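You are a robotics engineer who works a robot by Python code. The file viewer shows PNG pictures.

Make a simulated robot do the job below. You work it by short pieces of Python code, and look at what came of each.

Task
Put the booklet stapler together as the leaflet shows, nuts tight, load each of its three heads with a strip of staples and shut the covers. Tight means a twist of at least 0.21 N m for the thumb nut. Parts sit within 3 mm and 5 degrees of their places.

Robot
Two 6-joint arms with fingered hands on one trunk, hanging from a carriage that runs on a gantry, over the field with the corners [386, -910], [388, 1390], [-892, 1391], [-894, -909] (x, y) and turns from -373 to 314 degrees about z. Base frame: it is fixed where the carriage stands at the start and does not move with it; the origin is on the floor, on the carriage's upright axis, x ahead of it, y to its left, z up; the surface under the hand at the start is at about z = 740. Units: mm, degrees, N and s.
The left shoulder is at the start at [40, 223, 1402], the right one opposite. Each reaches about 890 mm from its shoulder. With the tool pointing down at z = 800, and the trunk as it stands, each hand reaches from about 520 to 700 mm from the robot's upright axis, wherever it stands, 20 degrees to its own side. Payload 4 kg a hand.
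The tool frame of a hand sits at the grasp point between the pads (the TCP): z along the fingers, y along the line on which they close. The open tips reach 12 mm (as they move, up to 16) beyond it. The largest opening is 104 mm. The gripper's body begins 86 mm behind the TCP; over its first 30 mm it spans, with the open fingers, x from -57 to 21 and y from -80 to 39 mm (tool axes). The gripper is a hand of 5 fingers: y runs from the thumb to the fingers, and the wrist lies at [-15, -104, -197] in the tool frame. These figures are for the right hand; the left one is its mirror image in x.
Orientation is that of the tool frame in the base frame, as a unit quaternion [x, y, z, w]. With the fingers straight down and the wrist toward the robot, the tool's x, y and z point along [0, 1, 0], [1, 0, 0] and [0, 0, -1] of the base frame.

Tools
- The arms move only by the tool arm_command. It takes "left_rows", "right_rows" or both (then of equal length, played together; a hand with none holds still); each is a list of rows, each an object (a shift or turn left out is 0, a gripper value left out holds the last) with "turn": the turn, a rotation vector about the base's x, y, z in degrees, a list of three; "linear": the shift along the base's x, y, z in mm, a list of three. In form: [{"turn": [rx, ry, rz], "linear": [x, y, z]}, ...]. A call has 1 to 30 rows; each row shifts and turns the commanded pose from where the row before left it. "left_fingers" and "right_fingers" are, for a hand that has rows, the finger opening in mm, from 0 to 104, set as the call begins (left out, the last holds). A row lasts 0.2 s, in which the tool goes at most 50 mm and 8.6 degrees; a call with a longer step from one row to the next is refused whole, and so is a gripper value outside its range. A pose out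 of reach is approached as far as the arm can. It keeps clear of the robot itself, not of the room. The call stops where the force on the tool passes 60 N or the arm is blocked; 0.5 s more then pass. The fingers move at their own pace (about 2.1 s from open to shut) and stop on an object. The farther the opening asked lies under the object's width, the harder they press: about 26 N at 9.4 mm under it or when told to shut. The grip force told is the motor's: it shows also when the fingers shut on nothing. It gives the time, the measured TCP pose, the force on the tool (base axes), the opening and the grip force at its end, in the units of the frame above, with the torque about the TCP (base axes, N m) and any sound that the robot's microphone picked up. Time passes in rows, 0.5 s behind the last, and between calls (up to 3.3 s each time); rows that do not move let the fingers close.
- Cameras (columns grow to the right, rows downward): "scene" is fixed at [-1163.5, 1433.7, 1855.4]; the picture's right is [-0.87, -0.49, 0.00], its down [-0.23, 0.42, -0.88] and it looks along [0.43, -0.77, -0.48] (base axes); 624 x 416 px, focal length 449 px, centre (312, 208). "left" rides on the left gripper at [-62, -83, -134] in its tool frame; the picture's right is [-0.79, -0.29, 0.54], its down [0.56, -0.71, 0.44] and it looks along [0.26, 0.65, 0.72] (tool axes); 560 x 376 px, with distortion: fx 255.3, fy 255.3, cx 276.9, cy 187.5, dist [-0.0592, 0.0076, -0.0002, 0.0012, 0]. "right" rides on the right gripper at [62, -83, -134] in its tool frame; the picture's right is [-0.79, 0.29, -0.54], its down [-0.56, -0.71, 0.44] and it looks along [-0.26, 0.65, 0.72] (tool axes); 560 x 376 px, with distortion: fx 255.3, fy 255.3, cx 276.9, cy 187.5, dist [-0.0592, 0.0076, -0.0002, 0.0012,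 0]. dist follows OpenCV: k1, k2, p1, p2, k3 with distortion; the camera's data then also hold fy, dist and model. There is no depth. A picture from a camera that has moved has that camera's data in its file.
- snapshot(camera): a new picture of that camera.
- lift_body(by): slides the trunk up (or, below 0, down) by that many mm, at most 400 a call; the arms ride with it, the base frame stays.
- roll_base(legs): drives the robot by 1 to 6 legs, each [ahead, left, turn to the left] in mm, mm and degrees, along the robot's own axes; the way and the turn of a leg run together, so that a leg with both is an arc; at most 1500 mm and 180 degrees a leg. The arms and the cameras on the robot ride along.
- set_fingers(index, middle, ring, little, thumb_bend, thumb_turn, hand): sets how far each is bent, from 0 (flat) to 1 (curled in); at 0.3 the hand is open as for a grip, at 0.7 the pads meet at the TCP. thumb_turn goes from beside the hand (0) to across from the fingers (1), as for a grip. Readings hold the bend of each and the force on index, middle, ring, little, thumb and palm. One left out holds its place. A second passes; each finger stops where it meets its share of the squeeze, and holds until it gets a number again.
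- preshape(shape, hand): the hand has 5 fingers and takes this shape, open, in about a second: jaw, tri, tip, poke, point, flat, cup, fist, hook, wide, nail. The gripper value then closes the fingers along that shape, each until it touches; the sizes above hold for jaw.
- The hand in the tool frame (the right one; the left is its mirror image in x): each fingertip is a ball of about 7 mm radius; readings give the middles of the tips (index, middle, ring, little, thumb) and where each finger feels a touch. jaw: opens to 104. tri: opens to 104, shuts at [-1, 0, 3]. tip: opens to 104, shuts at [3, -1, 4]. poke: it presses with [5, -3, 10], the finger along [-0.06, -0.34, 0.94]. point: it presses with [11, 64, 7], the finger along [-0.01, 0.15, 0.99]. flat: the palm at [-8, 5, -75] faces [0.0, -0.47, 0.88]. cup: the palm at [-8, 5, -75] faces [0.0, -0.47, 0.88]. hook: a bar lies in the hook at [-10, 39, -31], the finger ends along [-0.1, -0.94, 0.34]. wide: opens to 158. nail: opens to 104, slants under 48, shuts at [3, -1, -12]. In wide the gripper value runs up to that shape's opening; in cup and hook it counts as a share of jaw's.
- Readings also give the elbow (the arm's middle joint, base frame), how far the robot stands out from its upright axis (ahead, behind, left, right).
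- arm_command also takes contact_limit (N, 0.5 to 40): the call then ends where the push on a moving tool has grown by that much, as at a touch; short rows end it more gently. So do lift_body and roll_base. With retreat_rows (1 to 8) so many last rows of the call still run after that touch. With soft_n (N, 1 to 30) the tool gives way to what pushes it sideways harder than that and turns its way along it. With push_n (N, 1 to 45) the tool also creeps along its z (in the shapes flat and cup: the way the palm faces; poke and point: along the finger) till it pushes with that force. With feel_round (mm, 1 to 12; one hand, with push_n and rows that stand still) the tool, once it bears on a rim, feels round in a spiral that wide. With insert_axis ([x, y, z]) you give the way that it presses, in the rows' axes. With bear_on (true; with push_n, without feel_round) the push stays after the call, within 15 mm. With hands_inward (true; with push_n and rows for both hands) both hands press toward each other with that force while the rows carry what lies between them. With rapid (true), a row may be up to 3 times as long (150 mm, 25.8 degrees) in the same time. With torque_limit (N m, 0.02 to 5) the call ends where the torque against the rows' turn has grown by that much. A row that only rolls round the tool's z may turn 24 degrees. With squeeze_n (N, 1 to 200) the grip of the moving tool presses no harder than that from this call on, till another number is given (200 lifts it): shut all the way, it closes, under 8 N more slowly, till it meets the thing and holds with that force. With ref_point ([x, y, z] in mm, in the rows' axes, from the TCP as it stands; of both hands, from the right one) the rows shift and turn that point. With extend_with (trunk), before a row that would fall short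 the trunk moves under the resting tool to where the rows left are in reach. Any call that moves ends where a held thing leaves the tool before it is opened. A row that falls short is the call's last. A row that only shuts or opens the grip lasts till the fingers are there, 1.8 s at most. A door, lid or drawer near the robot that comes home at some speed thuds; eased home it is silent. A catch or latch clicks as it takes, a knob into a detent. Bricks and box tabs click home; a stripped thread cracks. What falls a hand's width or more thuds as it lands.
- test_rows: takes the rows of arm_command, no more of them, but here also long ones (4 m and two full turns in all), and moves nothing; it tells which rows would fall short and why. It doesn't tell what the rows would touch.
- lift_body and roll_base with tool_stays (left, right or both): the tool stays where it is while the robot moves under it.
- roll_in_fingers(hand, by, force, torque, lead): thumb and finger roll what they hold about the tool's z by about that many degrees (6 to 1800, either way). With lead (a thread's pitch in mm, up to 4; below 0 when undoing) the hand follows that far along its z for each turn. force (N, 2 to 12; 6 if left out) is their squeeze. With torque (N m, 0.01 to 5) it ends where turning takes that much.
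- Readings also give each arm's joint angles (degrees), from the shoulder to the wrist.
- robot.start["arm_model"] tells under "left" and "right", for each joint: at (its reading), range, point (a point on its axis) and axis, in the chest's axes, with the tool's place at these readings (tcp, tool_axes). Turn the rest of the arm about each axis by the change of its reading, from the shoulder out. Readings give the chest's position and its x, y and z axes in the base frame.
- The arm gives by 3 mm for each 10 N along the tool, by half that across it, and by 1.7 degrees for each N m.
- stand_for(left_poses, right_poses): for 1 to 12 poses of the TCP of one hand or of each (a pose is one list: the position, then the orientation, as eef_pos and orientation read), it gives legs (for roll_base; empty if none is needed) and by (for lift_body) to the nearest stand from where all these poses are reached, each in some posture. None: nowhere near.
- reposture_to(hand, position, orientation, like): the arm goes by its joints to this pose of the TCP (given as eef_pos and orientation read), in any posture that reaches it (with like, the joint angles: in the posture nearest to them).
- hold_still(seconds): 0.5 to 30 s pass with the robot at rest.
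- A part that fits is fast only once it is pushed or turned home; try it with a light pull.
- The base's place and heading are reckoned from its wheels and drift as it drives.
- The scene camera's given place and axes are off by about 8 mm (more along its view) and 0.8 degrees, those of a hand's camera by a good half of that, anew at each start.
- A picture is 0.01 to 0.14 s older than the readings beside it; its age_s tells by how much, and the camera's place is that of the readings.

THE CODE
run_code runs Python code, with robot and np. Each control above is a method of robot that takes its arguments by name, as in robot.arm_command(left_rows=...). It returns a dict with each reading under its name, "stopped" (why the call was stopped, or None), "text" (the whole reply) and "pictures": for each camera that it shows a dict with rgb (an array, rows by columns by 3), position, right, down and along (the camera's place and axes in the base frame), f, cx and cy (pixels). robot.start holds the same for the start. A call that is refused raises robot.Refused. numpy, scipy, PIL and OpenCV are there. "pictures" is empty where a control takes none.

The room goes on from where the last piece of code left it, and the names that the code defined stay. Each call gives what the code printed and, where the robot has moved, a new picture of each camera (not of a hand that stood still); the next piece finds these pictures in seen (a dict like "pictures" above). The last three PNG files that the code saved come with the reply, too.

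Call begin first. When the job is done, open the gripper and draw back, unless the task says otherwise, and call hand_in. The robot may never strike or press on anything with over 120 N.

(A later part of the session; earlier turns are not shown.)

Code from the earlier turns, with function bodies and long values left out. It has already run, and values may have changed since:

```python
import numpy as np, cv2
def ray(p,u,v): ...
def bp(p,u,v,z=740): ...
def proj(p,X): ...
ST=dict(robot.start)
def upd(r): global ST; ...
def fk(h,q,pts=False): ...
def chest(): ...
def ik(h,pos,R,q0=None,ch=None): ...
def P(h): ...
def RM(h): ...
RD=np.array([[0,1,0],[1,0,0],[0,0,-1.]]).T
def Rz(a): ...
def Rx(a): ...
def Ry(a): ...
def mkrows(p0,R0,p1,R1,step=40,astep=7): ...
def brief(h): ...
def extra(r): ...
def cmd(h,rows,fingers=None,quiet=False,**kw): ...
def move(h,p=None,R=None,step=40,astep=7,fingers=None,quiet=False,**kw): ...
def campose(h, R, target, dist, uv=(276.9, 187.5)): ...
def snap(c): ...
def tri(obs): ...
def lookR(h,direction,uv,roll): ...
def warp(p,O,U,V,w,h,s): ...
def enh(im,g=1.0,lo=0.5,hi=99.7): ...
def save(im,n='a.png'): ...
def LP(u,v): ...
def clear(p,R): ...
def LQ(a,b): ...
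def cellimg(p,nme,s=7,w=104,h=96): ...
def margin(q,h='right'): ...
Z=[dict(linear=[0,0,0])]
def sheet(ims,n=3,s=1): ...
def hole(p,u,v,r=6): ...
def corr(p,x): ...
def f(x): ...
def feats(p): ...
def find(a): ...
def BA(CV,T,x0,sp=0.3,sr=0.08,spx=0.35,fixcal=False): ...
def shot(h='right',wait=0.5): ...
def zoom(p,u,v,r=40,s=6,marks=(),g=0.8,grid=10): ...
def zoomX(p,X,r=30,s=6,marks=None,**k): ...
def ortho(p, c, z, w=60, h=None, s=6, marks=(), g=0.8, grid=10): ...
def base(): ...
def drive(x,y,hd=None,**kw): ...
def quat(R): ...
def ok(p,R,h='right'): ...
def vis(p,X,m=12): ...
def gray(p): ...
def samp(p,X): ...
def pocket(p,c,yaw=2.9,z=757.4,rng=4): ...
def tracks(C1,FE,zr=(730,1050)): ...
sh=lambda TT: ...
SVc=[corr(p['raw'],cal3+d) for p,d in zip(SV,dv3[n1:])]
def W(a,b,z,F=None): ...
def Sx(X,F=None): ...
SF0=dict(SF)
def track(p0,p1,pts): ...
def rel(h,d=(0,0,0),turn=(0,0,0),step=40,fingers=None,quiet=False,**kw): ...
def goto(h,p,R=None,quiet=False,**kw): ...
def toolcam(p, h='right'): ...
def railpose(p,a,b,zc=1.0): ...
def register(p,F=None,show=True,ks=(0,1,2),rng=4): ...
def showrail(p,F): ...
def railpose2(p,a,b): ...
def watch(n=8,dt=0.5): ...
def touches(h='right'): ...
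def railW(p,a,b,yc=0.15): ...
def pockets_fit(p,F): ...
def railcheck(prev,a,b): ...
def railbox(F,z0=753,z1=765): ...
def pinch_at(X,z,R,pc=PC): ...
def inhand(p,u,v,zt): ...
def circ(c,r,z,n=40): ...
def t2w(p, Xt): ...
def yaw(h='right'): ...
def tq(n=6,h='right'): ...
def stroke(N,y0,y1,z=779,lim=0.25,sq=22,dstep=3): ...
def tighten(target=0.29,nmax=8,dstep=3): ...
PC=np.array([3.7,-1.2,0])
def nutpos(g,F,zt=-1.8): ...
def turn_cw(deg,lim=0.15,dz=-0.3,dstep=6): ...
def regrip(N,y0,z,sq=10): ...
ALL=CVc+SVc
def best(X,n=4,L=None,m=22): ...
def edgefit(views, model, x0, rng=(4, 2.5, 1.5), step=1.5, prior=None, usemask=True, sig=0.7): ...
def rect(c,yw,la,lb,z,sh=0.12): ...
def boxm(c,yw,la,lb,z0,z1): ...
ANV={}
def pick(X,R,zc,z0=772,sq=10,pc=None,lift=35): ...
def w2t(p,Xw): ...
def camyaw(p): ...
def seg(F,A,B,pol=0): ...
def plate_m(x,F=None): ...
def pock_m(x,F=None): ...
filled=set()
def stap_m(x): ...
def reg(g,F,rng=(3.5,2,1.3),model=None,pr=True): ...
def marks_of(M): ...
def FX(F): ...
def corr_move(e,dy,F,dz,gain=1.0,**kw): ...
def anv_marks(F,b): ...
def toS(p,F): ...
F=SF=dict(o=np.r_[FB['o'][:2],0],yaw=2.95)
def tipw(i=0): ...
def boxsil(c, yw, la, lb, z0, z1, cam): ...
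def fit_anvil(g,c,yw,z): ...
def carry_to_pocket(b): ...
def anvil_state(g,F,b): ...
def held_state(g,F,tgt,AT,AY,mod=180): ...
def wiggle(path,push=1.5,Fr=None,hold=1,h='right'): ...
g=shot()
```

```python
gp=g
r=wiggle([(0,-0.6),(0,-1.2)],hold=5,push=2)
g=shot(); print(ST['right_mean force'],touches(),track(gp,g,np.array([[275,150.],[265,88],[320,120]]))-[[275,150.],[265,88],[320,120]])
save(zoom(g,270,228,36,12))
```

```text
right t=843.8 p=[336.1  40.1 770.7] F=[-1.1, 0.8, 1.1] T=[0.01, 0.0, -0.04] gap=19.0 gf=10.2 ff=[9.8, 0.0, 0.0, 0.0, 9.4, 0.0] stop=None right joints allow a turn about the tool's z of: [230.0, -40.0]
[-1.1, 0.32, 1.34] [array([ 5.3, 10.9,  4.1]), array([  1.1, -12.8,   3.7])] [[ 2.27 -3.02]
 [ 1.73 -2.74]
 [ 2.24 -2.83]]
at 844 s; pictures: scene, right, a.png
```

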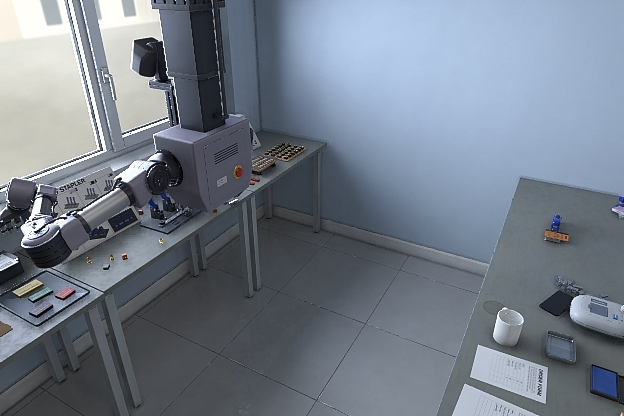

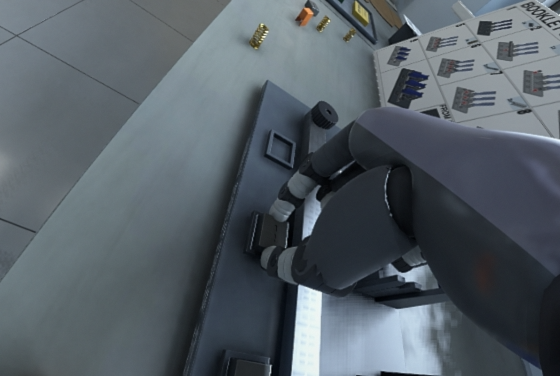

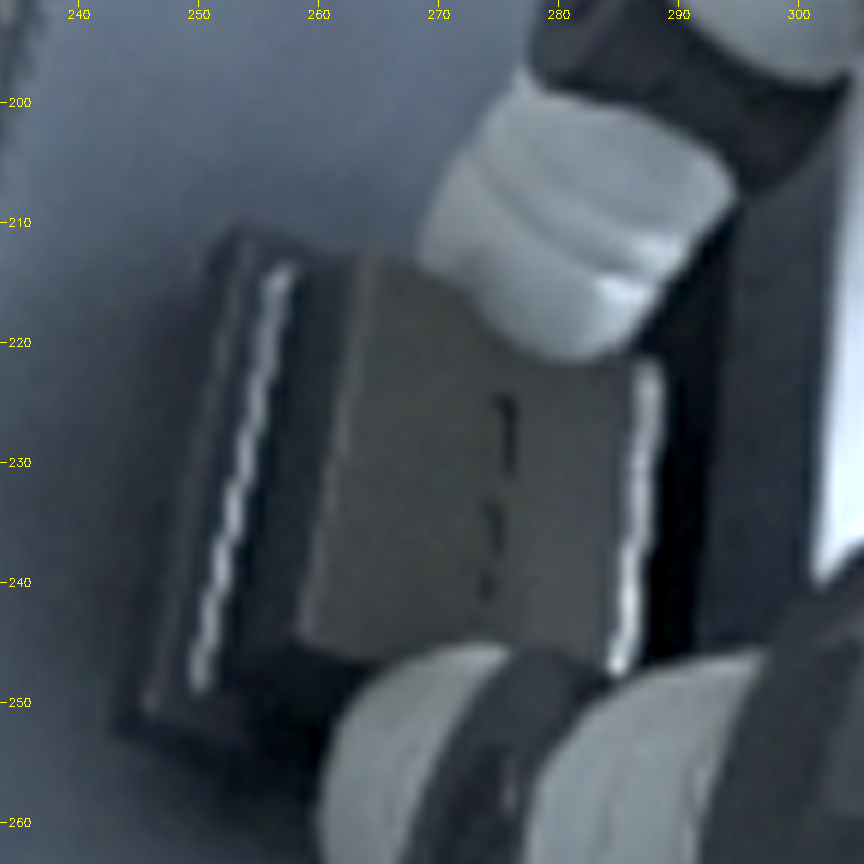

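```python
r=cmd('right',Z*8,push_n=3,insert_axis=[0,0,-1])
rel('right',[0,0,0.5],quiet=True)
cmd('right',Z*3,32,quiet=True)
rel('right',[0,0,22],step=5,quiet=True)
filled.add(0)
def check_anvil(b):
    goto('right',W(15,b-30,805),Rz(40)@RD,step=20,quiet=True); gB=shot(); FB=reg(gB,SF)
    goto('right',W(-15,b-15,815),Rz(10)@Ry(-15)@RD,step=20,quiet=True); gC=shot(); FC=reg(gC,SF)
    save(np.hstack([zoomX(g,W(0,b,760,F_),30,10,marks=boxm(W(0,b,0,F_),F_['yaw'],19.8,23.7,753.3+F_['o'][2],766.3+F_['o'][2]),grid=5) for g,F_ in((gB,FB),(gC,FC))]))
    return gB,gC
gB,gC=check_anvil(0)
```

```text
right t=846.1 p=[336.3  40.  770.4] F=[-2.1, 2.1, 2.0] T=[0.01, 0.03, -0.01] gap=19.0 gf=10.3 ff=[10.5, 0.0, 0.0, 0.0, 9.1, 0.0] stop=None right joints allow a turn about the tool's z of: [230.0, -50.0]
reg [331.11  39.63   3.4    1.06] (0.14, 125)
reg [332.21  38.83   2.82   0.45] (0.19, 121)
at 855 s; pictures: scene, right, a.png
```

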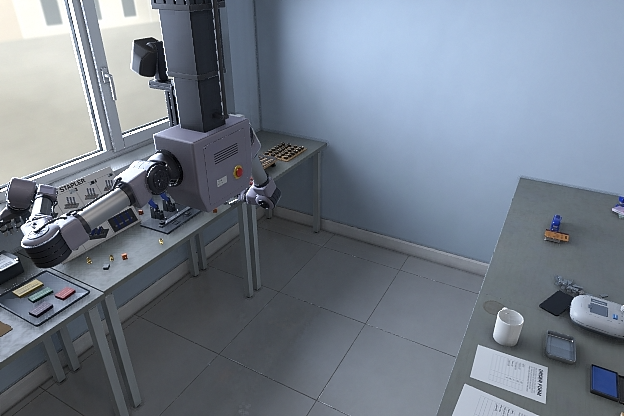

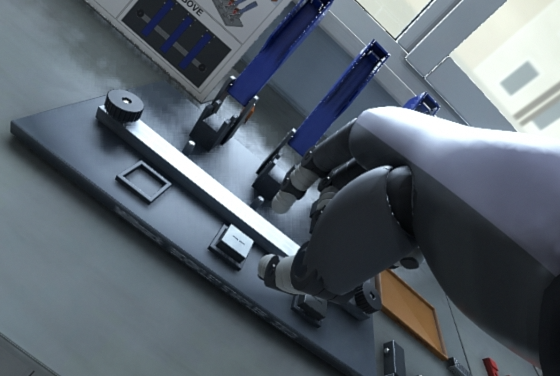

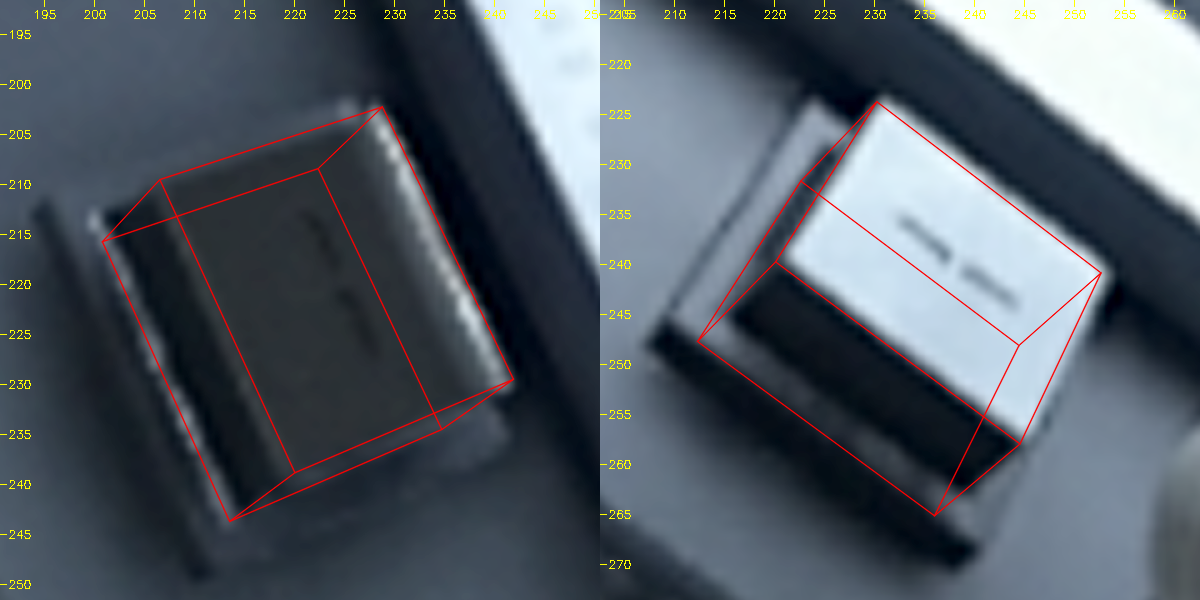

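```python
goto('right',[330,60,850],RD,quiet=True)
cmd('right',Z,38,quiet=True)
drive(-200,880,0)
R=Rz(-67.6)@RD; print(ok([327.8,528.2,755],R),ok([327.8,528.2,820],R))
goto('right',pinch_at((327.8,528.2),830,R,PC),R,quiet=True); 
goto('right',pinch_at((327.8,528.2),795,R,PC),R); g2=shot()
o=edgefit([g2],lambda x:boxsil(x[:2],x[2],19.8,23.7,740.3,753.2,g2['position']),ANV['a1'][:3],rng=(3,2,1.2),step=1); print(o); x=o[0]
save(zoomX(g2,[*x[:2],750],30,10,marks=boxm(x[:2],x[2],19.8,23.7,740.3,753.2)))
```

```text
base [-201.9   876.5     0.23] R [279.3 571.7 852. ] L [ 259.2 1301.7 1052.5] None 
(True, [16.0, -2.0, 0.0, 71.0, -37.0, -75.0, 74.0], np.float64(0.0)) (True, [17.0, -2.0, 0.0, 82.0, -36.0, -85.0, 67.0], np.float64(0.0))
right t=866.2 p=[325.9 528.  795.2] F=[1.1, -1.3, 0.0] T=[-0.01, 0.03, -0.02] gap=38.1 gf=0.0 ff=[0.0, 0.0, 0.0, 0.0, 0.1, 0.0] stop=None err [1.06 2.32 0.2 ] [ 0.07 -0.34 -0.03] []
(array([327.14, 529.56,  35.11]), 0.14, 32)
at 867 s; pictures: scene, right, left, a.png
```

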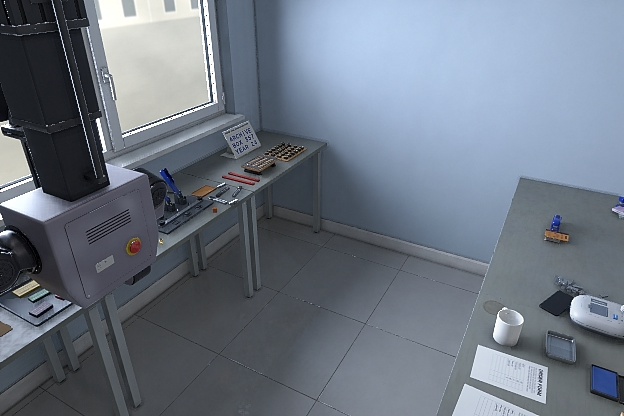

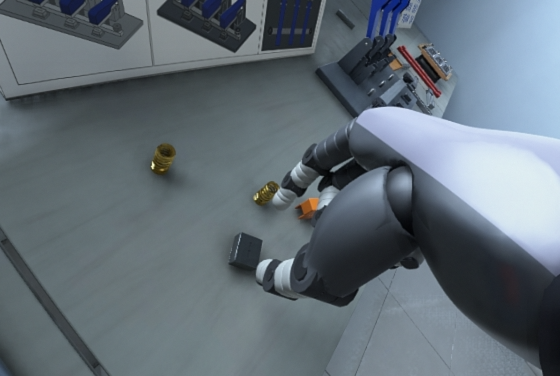

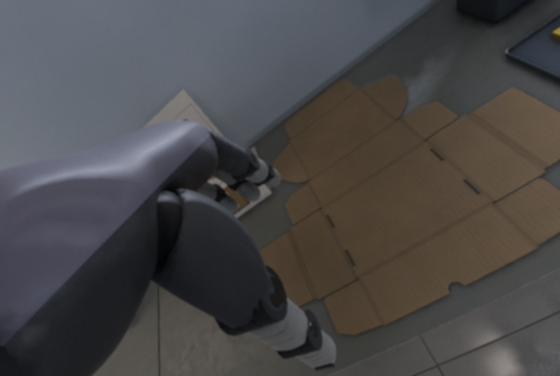

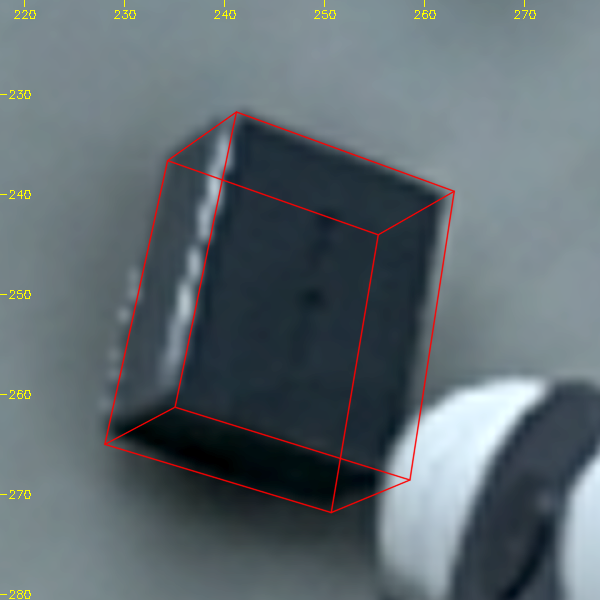

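```python
H0,H1=pick((327.7,529),R,754.6,lift=45)
ims=[]
for g in(H0,H1):
    z=753.2+g['position'][2]-H0['position'][2]; o=fit_anvil(g,t2w(g,PC),33.7,z); print(o); x=o[0]
    ims.append(zoom(g,278,232,35,9,marks=boxm(x[:2],x[2],19.8,23.7,z-13,z)))
save(np.hstack(ims))
AT=w2t(H1,[x[0],x[1],z]); AY=x[2]-camyaw(H1); print(AT,AY,H0['tp'][2]-753.2)
```

```text
right t=868.5 p=[325.3 525.7 770.9] F=[0.3, 0.5, 0.1] T=[0.01, -0.01, 0.0] gap=38.1 gf=0.1 ff=[0.0, 0.1, 0.1, 0.0, 0.1, 0.0] stop=None err [ 0.56 -0.78 -1.1 ] [-0.27  0.18 -0.03] []
right t=870.0 p=[322.3 527.7 756.1] F=[0.3, -1.3, -0.4] T=[0.05, -0.01, 0.03] gap=38.1 gf=0.1 ff=[0.1, 0.1, 0.0, 0.0, 0.1, 0.0] stop=None right joints allow a turn about the tool's z of: [80.0, -170.0]
right t=872.3 p=[322.5 527.8 756.2] F=[-0.2, 0.5, -0.1] T=[-0.03, -0.02, -0.02] gap=20.0 gf=10.2 ff=[9.5, 0.1, 0.0, 0.1, 9.4, 0.1] stop=None right joints allow a turn about the tool's z of: [80.0, -170.0]
[array([6. , 9.5, 4.5]), array([  0.1, -12.9,   1.3])]
right t=874.7 p=[323.6 528.2 799.1] F=[0.4, 0.1, -0.7] T=[-0.02, 0.0, -0.01] gap=20.0 gf=10.0 ff=[9.6, 0.0, 0.0, 0.1, 9.5, 0.0] stop=None right joints allow a turn about the tool's z of: [100.0, -200.0]
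[array([ 5.9, 10.4,  4.6]), array([  1.2, -14.5,   2.2])]
(array([321.77, 528.88,  36.37]), 0.11, 20)
(array([322.7 , 529.51,  34.93]), 0.12, 21)
[ 1.56 -1.91  2.34] 102.53116122332936 3.0
at 875 s; pictures: scene, right, a.png
```

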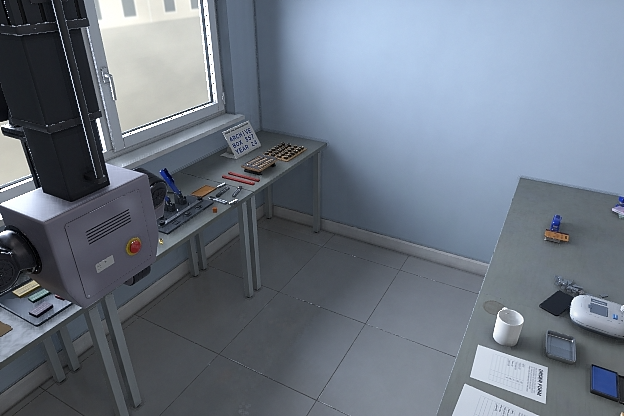

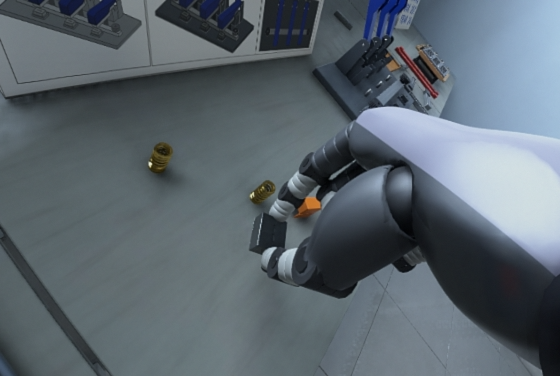

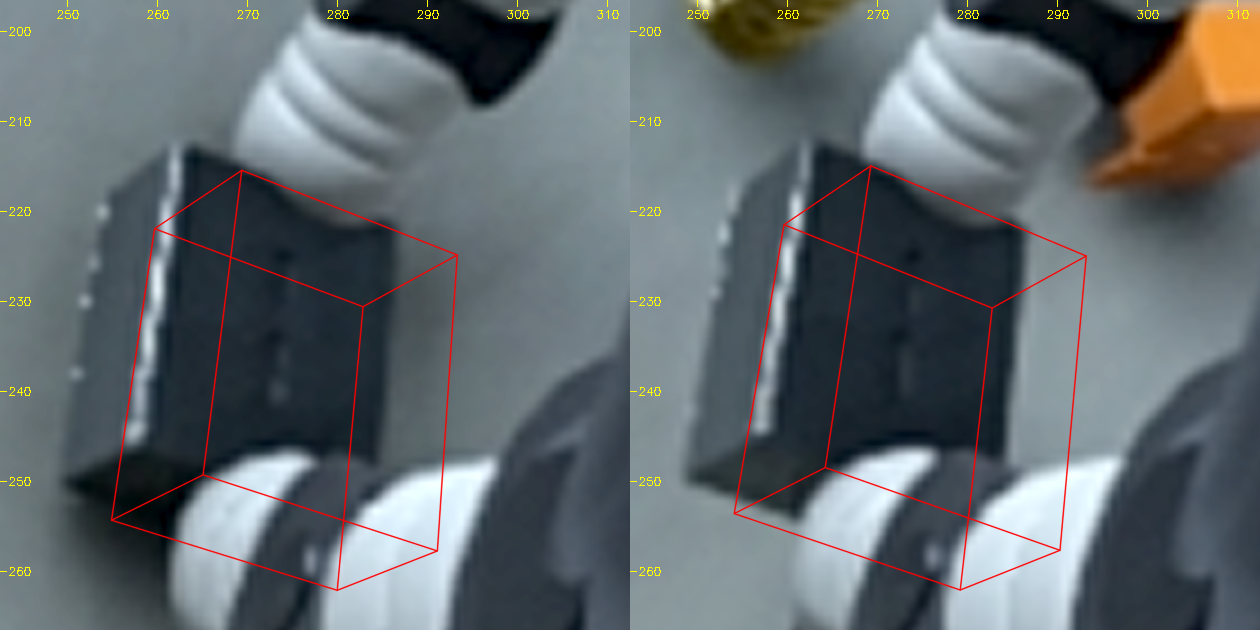

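```python
c=t2w(H1,inhand(H1,273.3,232.5,2.6)); o=fit_anvil(H1,c,33.7,c[2]); x=o[0]; print(o,c)
AT=w2t(H1,[x[0],x[1],c[2]]); AY=x[2]-camyaw(H1); print(AT,AY)
im0=zoom(H1,265,228,36,7,marks=boxm(x[:2],x[2],19.8,23.7,c[2]-13,c[2]))
SF=dict(o=np.array([331.3,39.2,0]),yaw=3.05)
carry_to_pocket(85)
def heldbox(g): c=t2w(g,AT); return boxm(c[:2],AY+camyaw(g),19.8,23.7,c[2]-13,c[2])
g=shot(); F=reg(g,SF); e,dy=held_state(g,F,(0,85),AT,AY)
save(np.hstack([im0,zoom(g,265,228,36,7,marks=heldbox(g)+marks_of(stap_m(FX(F)))),zoom(g,240,340,36,7,marks=marks_of(stap_m(FX(F))))]))
```

```text
(array([326.87, 532.  ,  34.13]), 0.28, 46) [327.2  531.61 796.53]
[ 6.37 -2.63  2.6 ] 101.73889581915304
base [-149.4  449.6    0.7] R [428.1 102.6 832.3] L [ 310.6  877.9 1051.2] None 
right t=888.0 p=[336.4 105.4 797.5] F=[-0.7, 0.4, -0.1] T=[0.0, 0.0, -0.01] gap=18.9 gf=9.8 ff=[8.6, 0.0, 0.0, 0.0, 8.6, 0.0] stop=None err [ 1.87 -0.34  0.5 ] [-0.12 -0.11 -0.26] []
reg [332.3   39.71   2.55  -0.48] (0.11, 78)
held [  2.43 -20.68 795.08] dyaw 0.18
at 888 s; pictures: scene, right, left, a.png
```

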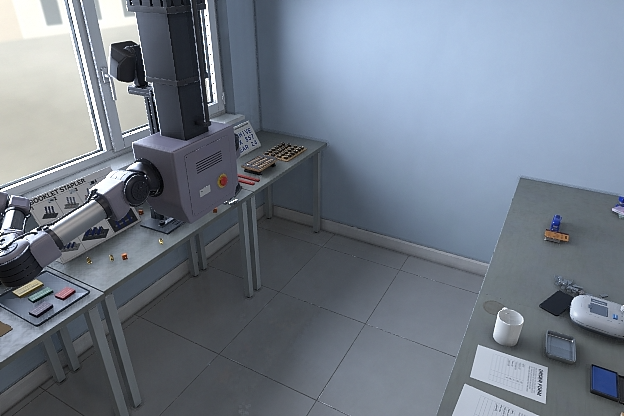

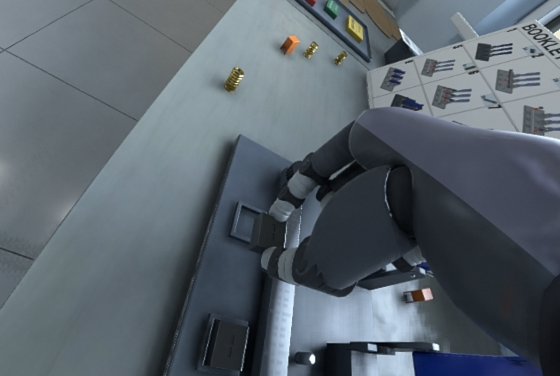

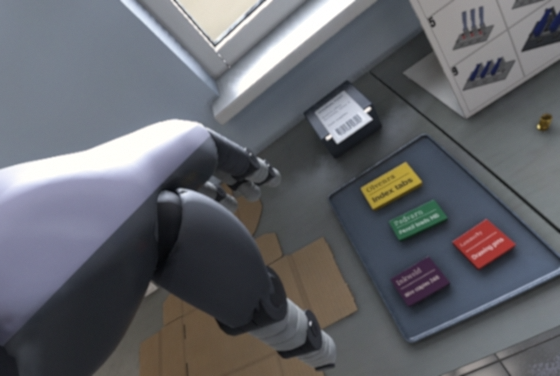

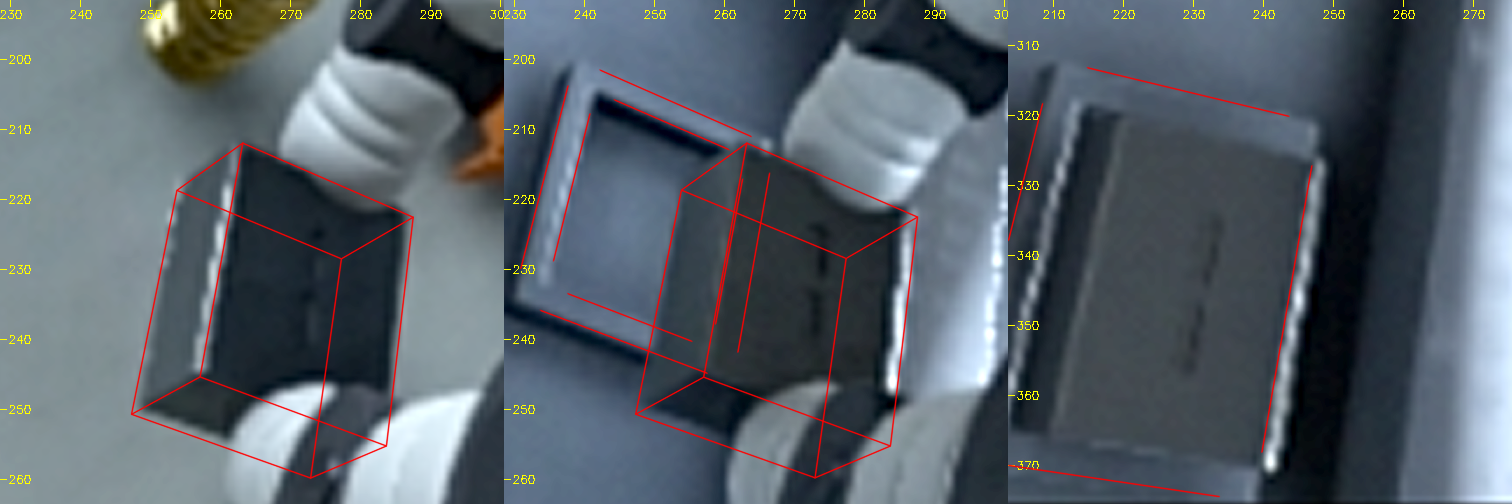

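```python
AY+=2.0
e,dy=held_state(g,F,(0,85),AT,AY)
corr_move(e+[0,0.3,0],dy,F,774-e[2],ref_point=(RM('right')@AT).tolist())
g=shot(); F=reg(g,F,rng=(2,1.3)); e,dy=held_state(g,F,(0,85),AT,AY)
save(zoom(g,268,228,36,12,marks=heldbox(g)+marks_of(stap_m(FX(F)))))
```

```text
held [  2.43 -20.68 795.08] dyaw 2.18
reg [332.82  39.65   2.72  -0.25] (0.18, 34)
held [ -1.18   0.2  774.18] dyaw 0.13
at 890 s; pictures: scene, right, a.png
```

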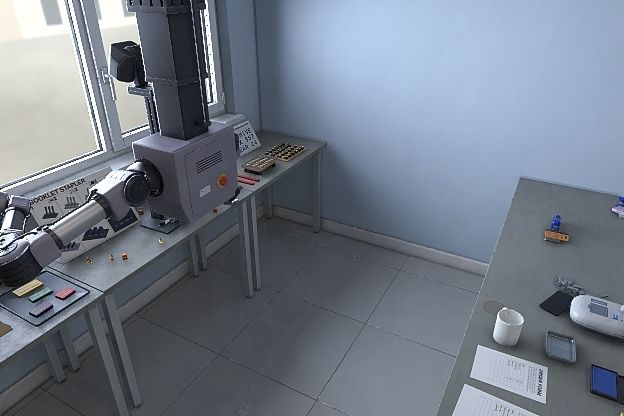

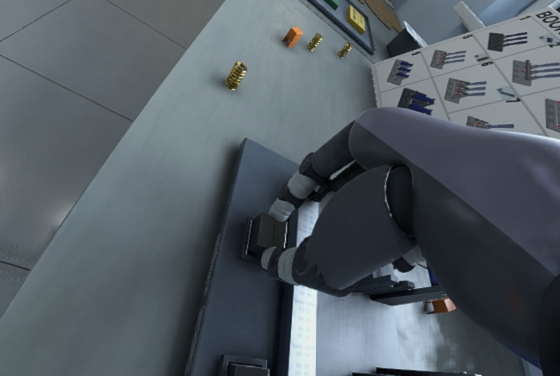

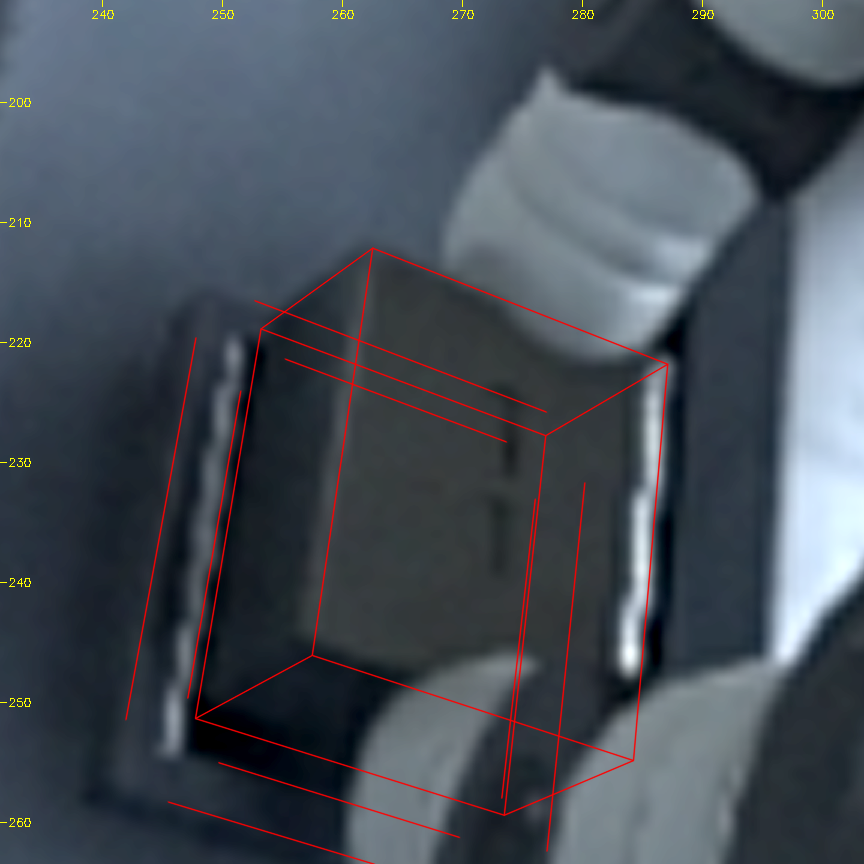

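```python
corr_move(np.array([-0.7,0.9]),0,F,0)
r=rel('right',[0,0,-10],step=0.7,contact_limit=2.5)
g=shot(); print(ST['right_mean force'],t2w(g,AT))
save(zoom(g,268,228,36,12))
```

```text
right t=892.2 p=[334.4 125.6 772.9] F=[-0.6, -0.5, 0.3] T=[0.02, 0.01, -0.01] gap=18.9 gf=9.8 ff=[9.0, 0.0, 0.0, 0.0, 9.0, 0.1] stop=stopped in row 7 (right hand): the force on the tool changed by as much as was asked; the commanded pose now lies on the row's line, as far along as the tool got right joints allow a turn about the tool's z of: [220.0, -40.0] | stopped in row 7 (right hand): the force on the tool changed by as much as was asked; the commanded pose now lies on the row's line, as far along as the tool got
[-0.04, 0.18, 1.01] [327.32 123.99 771.24]
at 893 s; pictures: scene, right, a.png
```

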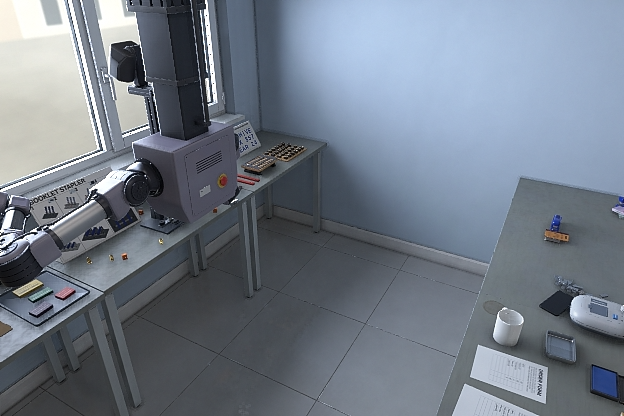

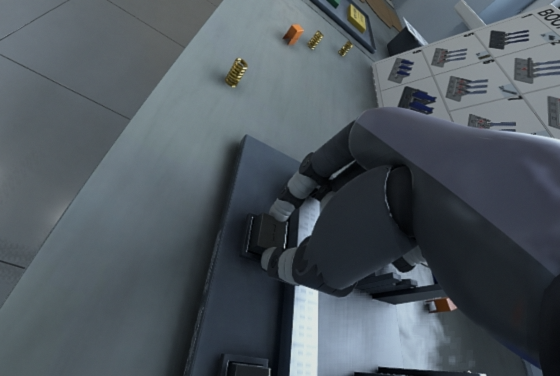

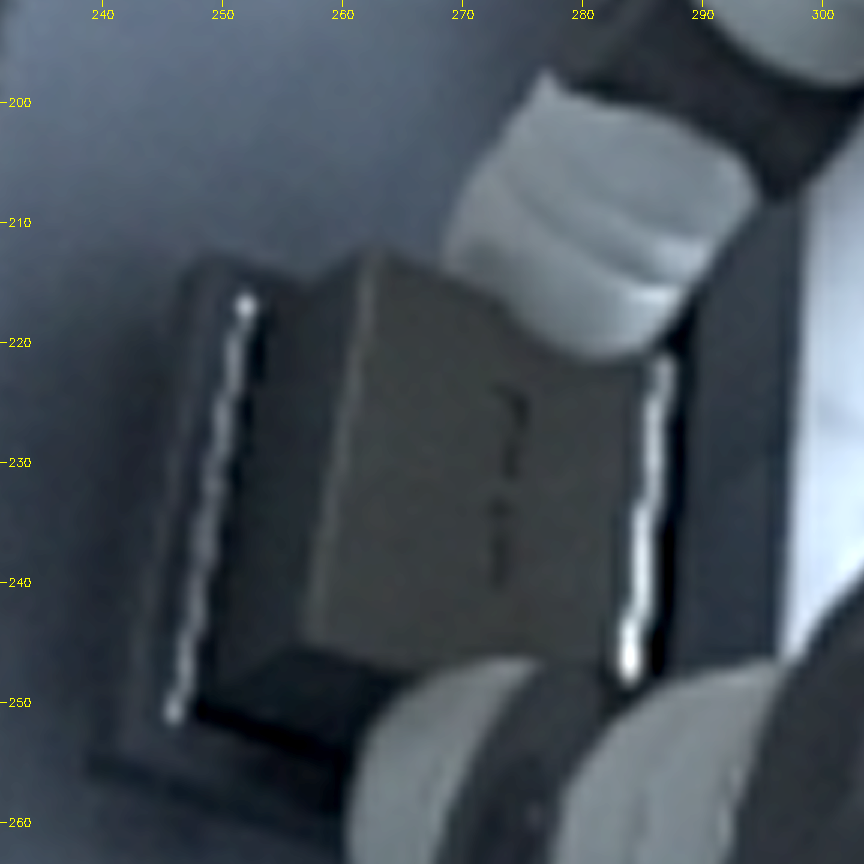

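```python
z0=P('right')[2]
r=wiggle([(-0.3,-0.3),(-0.5,-0.7),(-0.5,-1.2)],hold=6,push=2)
g=shot(); print(z0,ST['right_mean force'])
save(zoom(g,268,228,36,12))
```

```text
right t=897.2 p=[333.8 124.3 769.5] F=[-0.5, 0.1, 0.5] T=[0.0, 0.02, 0.02] gap=19.1 gf=10.4 ff=[9.8, 0.0, 0.0, 0.0, 9.4, 0.1] stop=None right joints allow a turn about the tool's z of: [220.0, -40.0]
772.9 [-0.47, 0.0, 0.9]
at 898 s; pictures: scene, right, a.png
```

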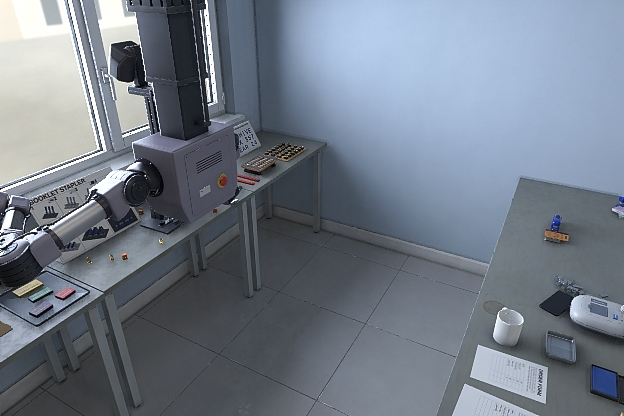

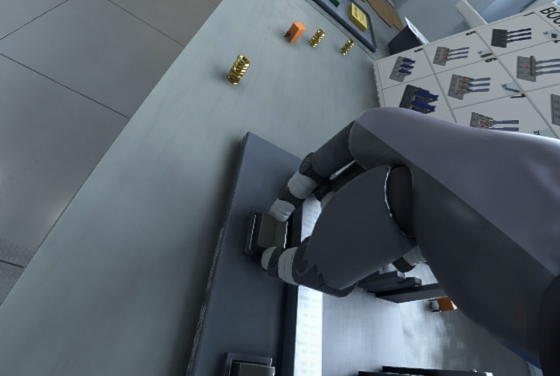

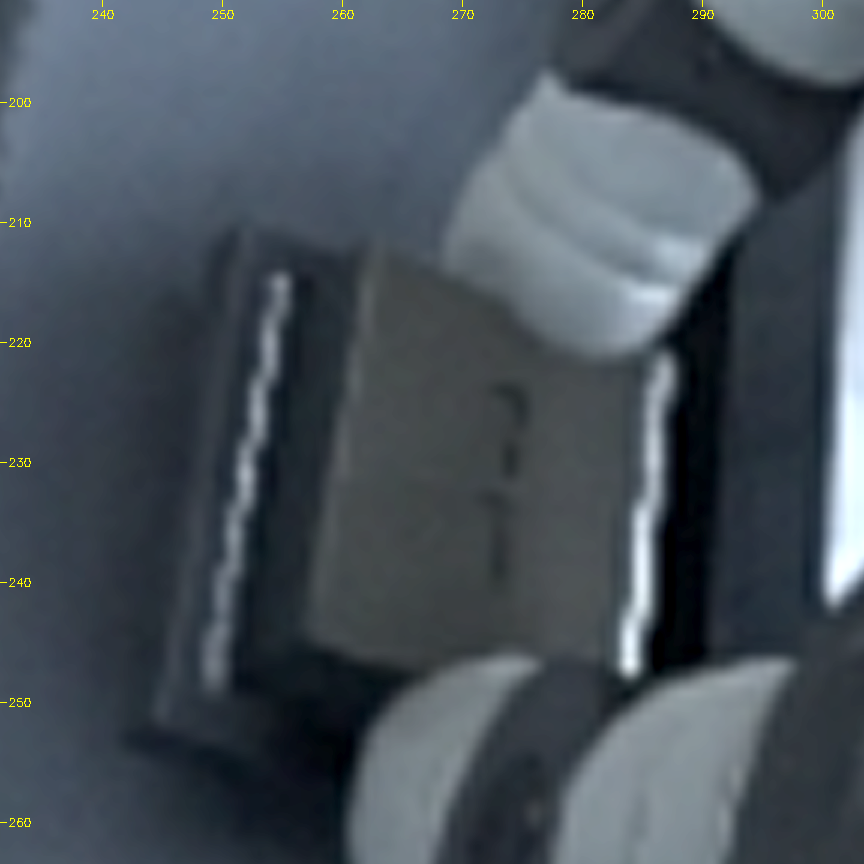

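```python
r=cmd('right',Z*8,push_n=3,insert_axis=[0,0,-1])
rel('right',[0,0,0.5],quiet=True)
cmd('right',Z*3,32,quiet=True)
rel('right',[0,0,26],step=5,quiet=True)
filled.add(85)
gB,gC=check_anvil(85)
ims=[]
for c in((422,538),(354,478),(267,277)):
    X=np.array([*c,755.])
    I=[i for i,p in enumerate(ALL) if vis(p,X,22)]; I=sorted(I,key=lambda i:np.linalg.norm(ALL[i]['position']-X))[:5]
    for i in I:
        im=zoomX(ALL[i],X,25,6,marks=[[[*c,740.3],[*c,770]]]); cv2.putText(im,str(i),(260,290),0,0.7,(0,255,0),2); ims.append(im)
    while len(ims)%5: ims.append(ims[0]*0)
save(sheet(ims,5),'b.png')
```

```text
right t=899.5 p=[333.8 124.3 769.3] F=[-0.5, -0.1, 2.2] T=[0.07, 0.01, 0.05] gap=19.1 gf=10.2 ff=[10.7, 0.1, 0.0, 0.0, 9.6, 0.1] stop=None right joints allow a turn about the tool's z of: [220.0, -40.0]
reg [331.56  39.38   3.05   1.74] (0.18, 50)
reg [331.87  39.41   2.46  -1.13] (0.11, 57)
at 909 s; pictures: scene, right, a.png, b.png
```

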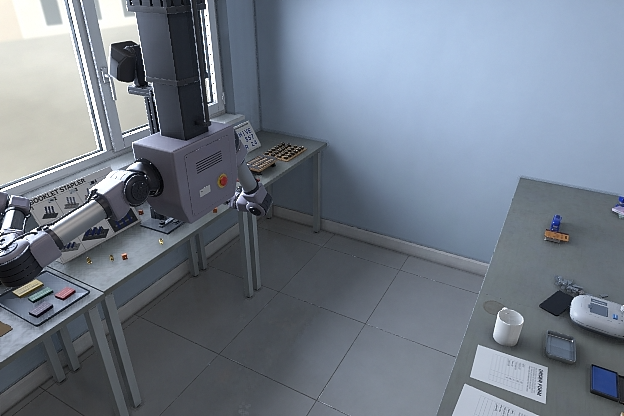

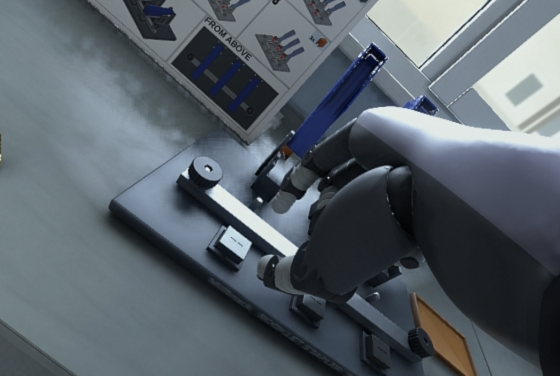

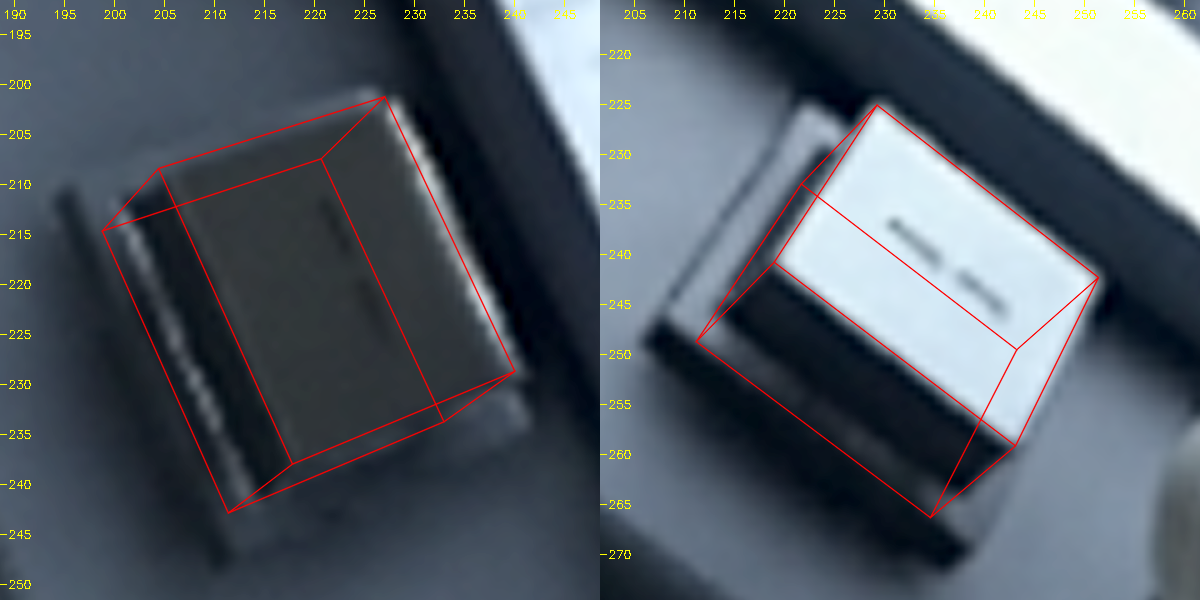

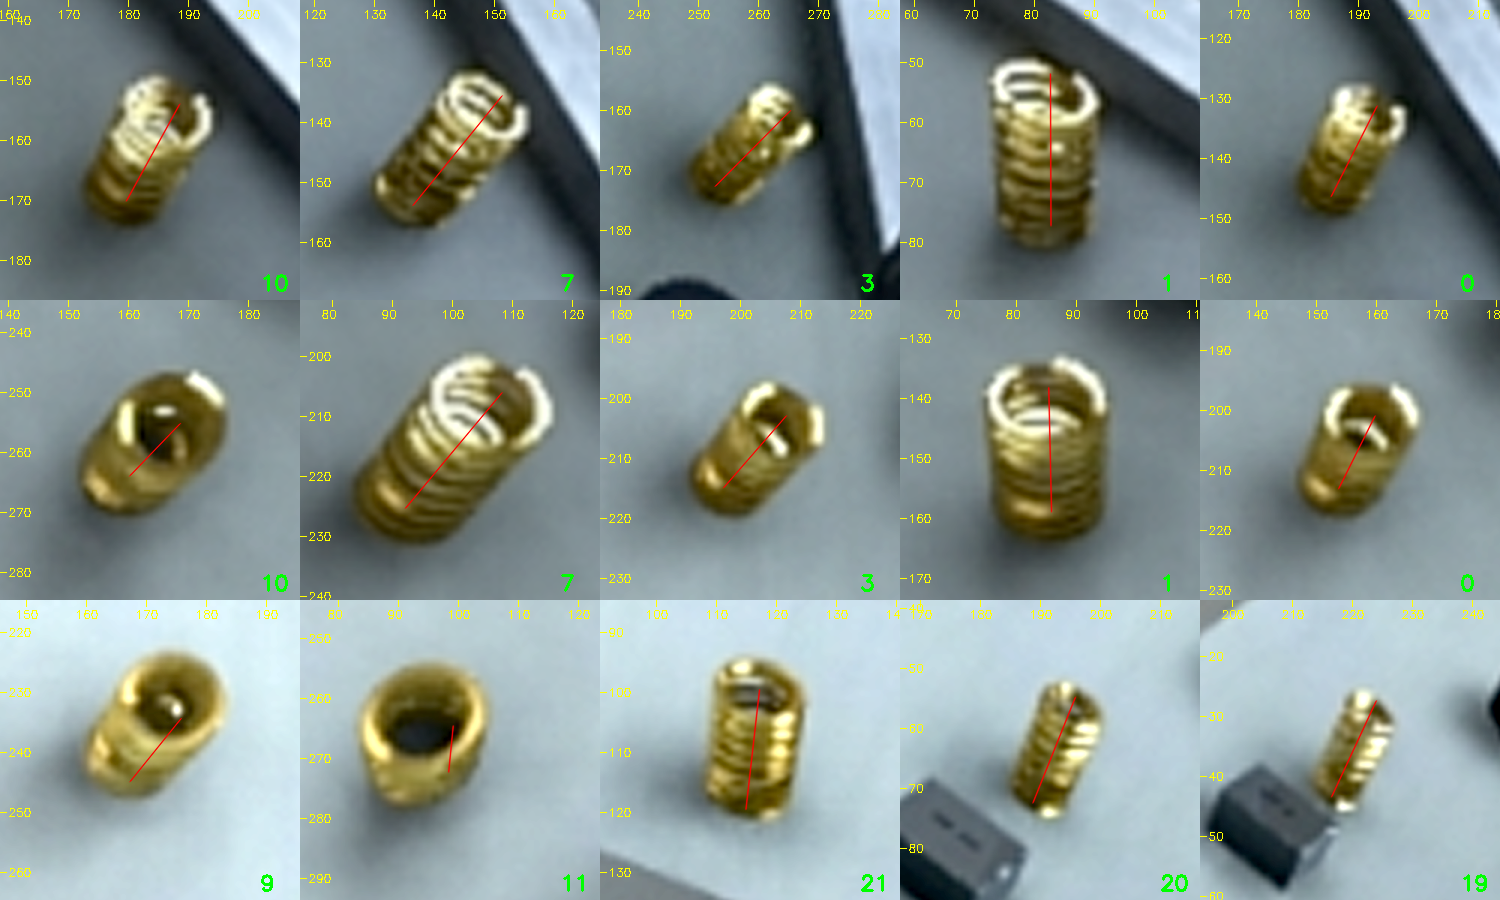

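```python
SS=[toS(p,SF0) for p in SVc]
ims=[]
for i,b in((3,0),(4,85),(5,0),(6,-85),(11,85),(2,85)):
    im=zoomX(SS[i],[112,b,790],50,5,marks=[],g=0.6); cv2.putText(im,f'{i}:{b}',(420,490),0,0.7,(0,255,0),2); ims.append(im); print(i,b,SS[i]['position']-[0,b,0])
save(sheet(ims,3))
```

```text
3 0 [-40.57 -33.95 959.52]
4 85 [ -43.36 -190.24  967.69]
5 0 [ -54.77 -121.03  961.07]
6 -85 [ -42.27 -128.44  971.98]
11 85 [-114.73 -111.09  909.45]
2 85 [-46.43 -39.86 961.57]
at 909 s; pictures: a.png
```

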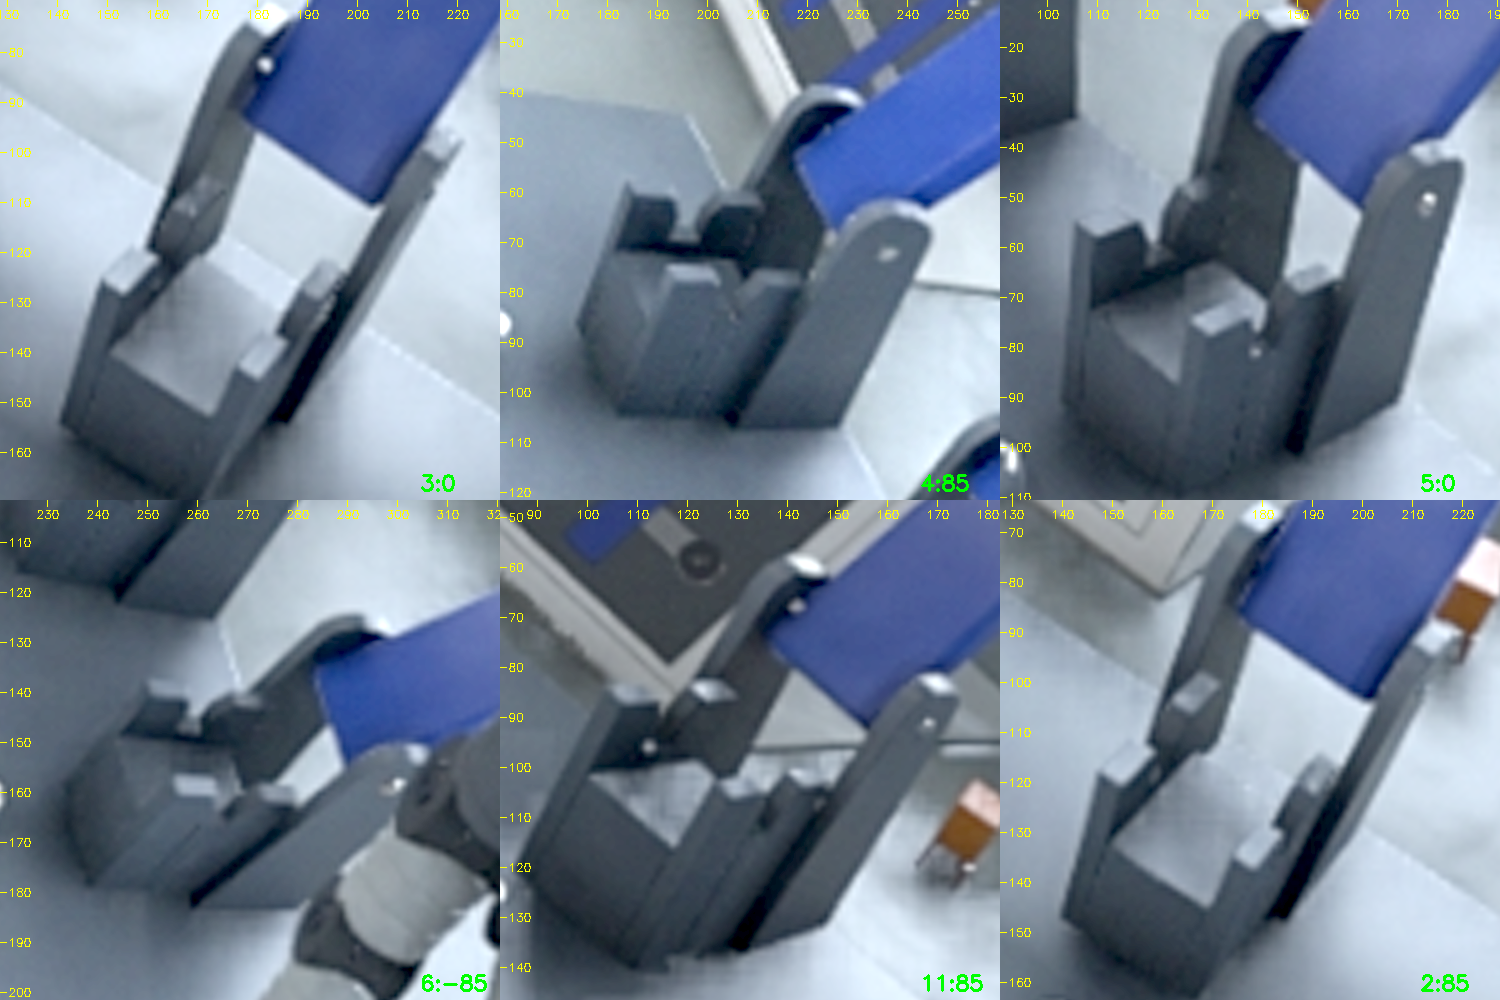

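```python
TV=((3,0),(4,85),(5,0),(6,-85),(11,85),(2,85))
def shiftb(p,b): q=dict(p); q['position']=p['position']-[0,b,0]; return q
TC=[shiftb(SS[i],b) for i,b in TV]
def sheetobs(C,X0,r,s,n,pts):
    o=[]
    for x,y in pts:
        k=int(y//(2*r*s))*n+int(x//(2*r*s)); u,v=proj(C[k],X0)
        o.append((C[k],int(round(u))-r+(x%(2*r*s)+.5)/s-.5,int(round(v))-r+(y%(2*r*s)+.5)/s-.5))
    return o
FT={'RFear':[(262,356),(691,277),(1222,320),(197,787),(743,791),(1260,848)],'RRear':[(320,278),(775,277),(1316,276),(277,793),(809,779),(1319,775)],
'LFear':[(128,270),(647,192),(1111,223),(167,686),(630,693),(1128,762)],'LRear':[(203,198),(734,198),(1196,183),(243,698),(710,690),(1196,694)],
'pinR':[(888,253),(1428,205),(397,787),(929,722)],'cheektop':[(440,148),(895,208),(1432,152),(935,683),(1437,640)],
'blockFL':[(112,352),(1097,312),(592,775),(1112,845)],'blockRL':[(190,250),(1210,263),(690,760),(1200,752)],
'cheekbaseF':[(288,422),(738,428),(1305,452),(197,906),(748,950),(1288,918)],'cheekbaseR':[(840,427),(1400,400),(828,922)],'earbase':[(619,414),(88,883),(668,970)],
'coverL':[(243,113),(797,162),(1252,112),(315,668),(765,625),(1237,612)],'coverR':[(375,206),(833,228),(1357,207),(345,763),(870,728),(1372,702)],'slotL':[(687,238),(1155,265),(195,727),(650,746)]}
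for k,v in FT.items():
    X,e=tri(sheetobs(TC,[112,0,790],50,5,3,v)); print(k,X,np.abs(e).max())
print(Sx([532.7,132.7,933.5],SF0))
```

```text
RFear [ 91.8  -11.87 793.89] 0.7
RRear [111.48 -11.7  794.51] 1.2
LFear [ 91.49  11.29 793.96] 0.7
LRear [110.06  10.65 795.26] 1.3
pinR [126.66 -19.22 811.69] 0.9
cheektop [125.9  -16.47 820.05] 1.1
blockFL [ 87.9    8.59 779.01] 0.3
blockRL [114.63   9.61 778.64] 1.4
cheekbaseF [113.93 -17.66 754.51] 0.6
cheekbaseR [142.13 -17.82 754.73] 0.2
earbase [ 81.96 -19.64 763.06] 1.8
coverL [121.2   12.3  805.97] 1.9
coverR [117.86 -12.92 808.62] 2.0
slotL [104.25  11.67 781.2 ] 1.3
[206.07  83.13 933.5 ]
at 909 s; pictures: none, as the robot has not moved
```

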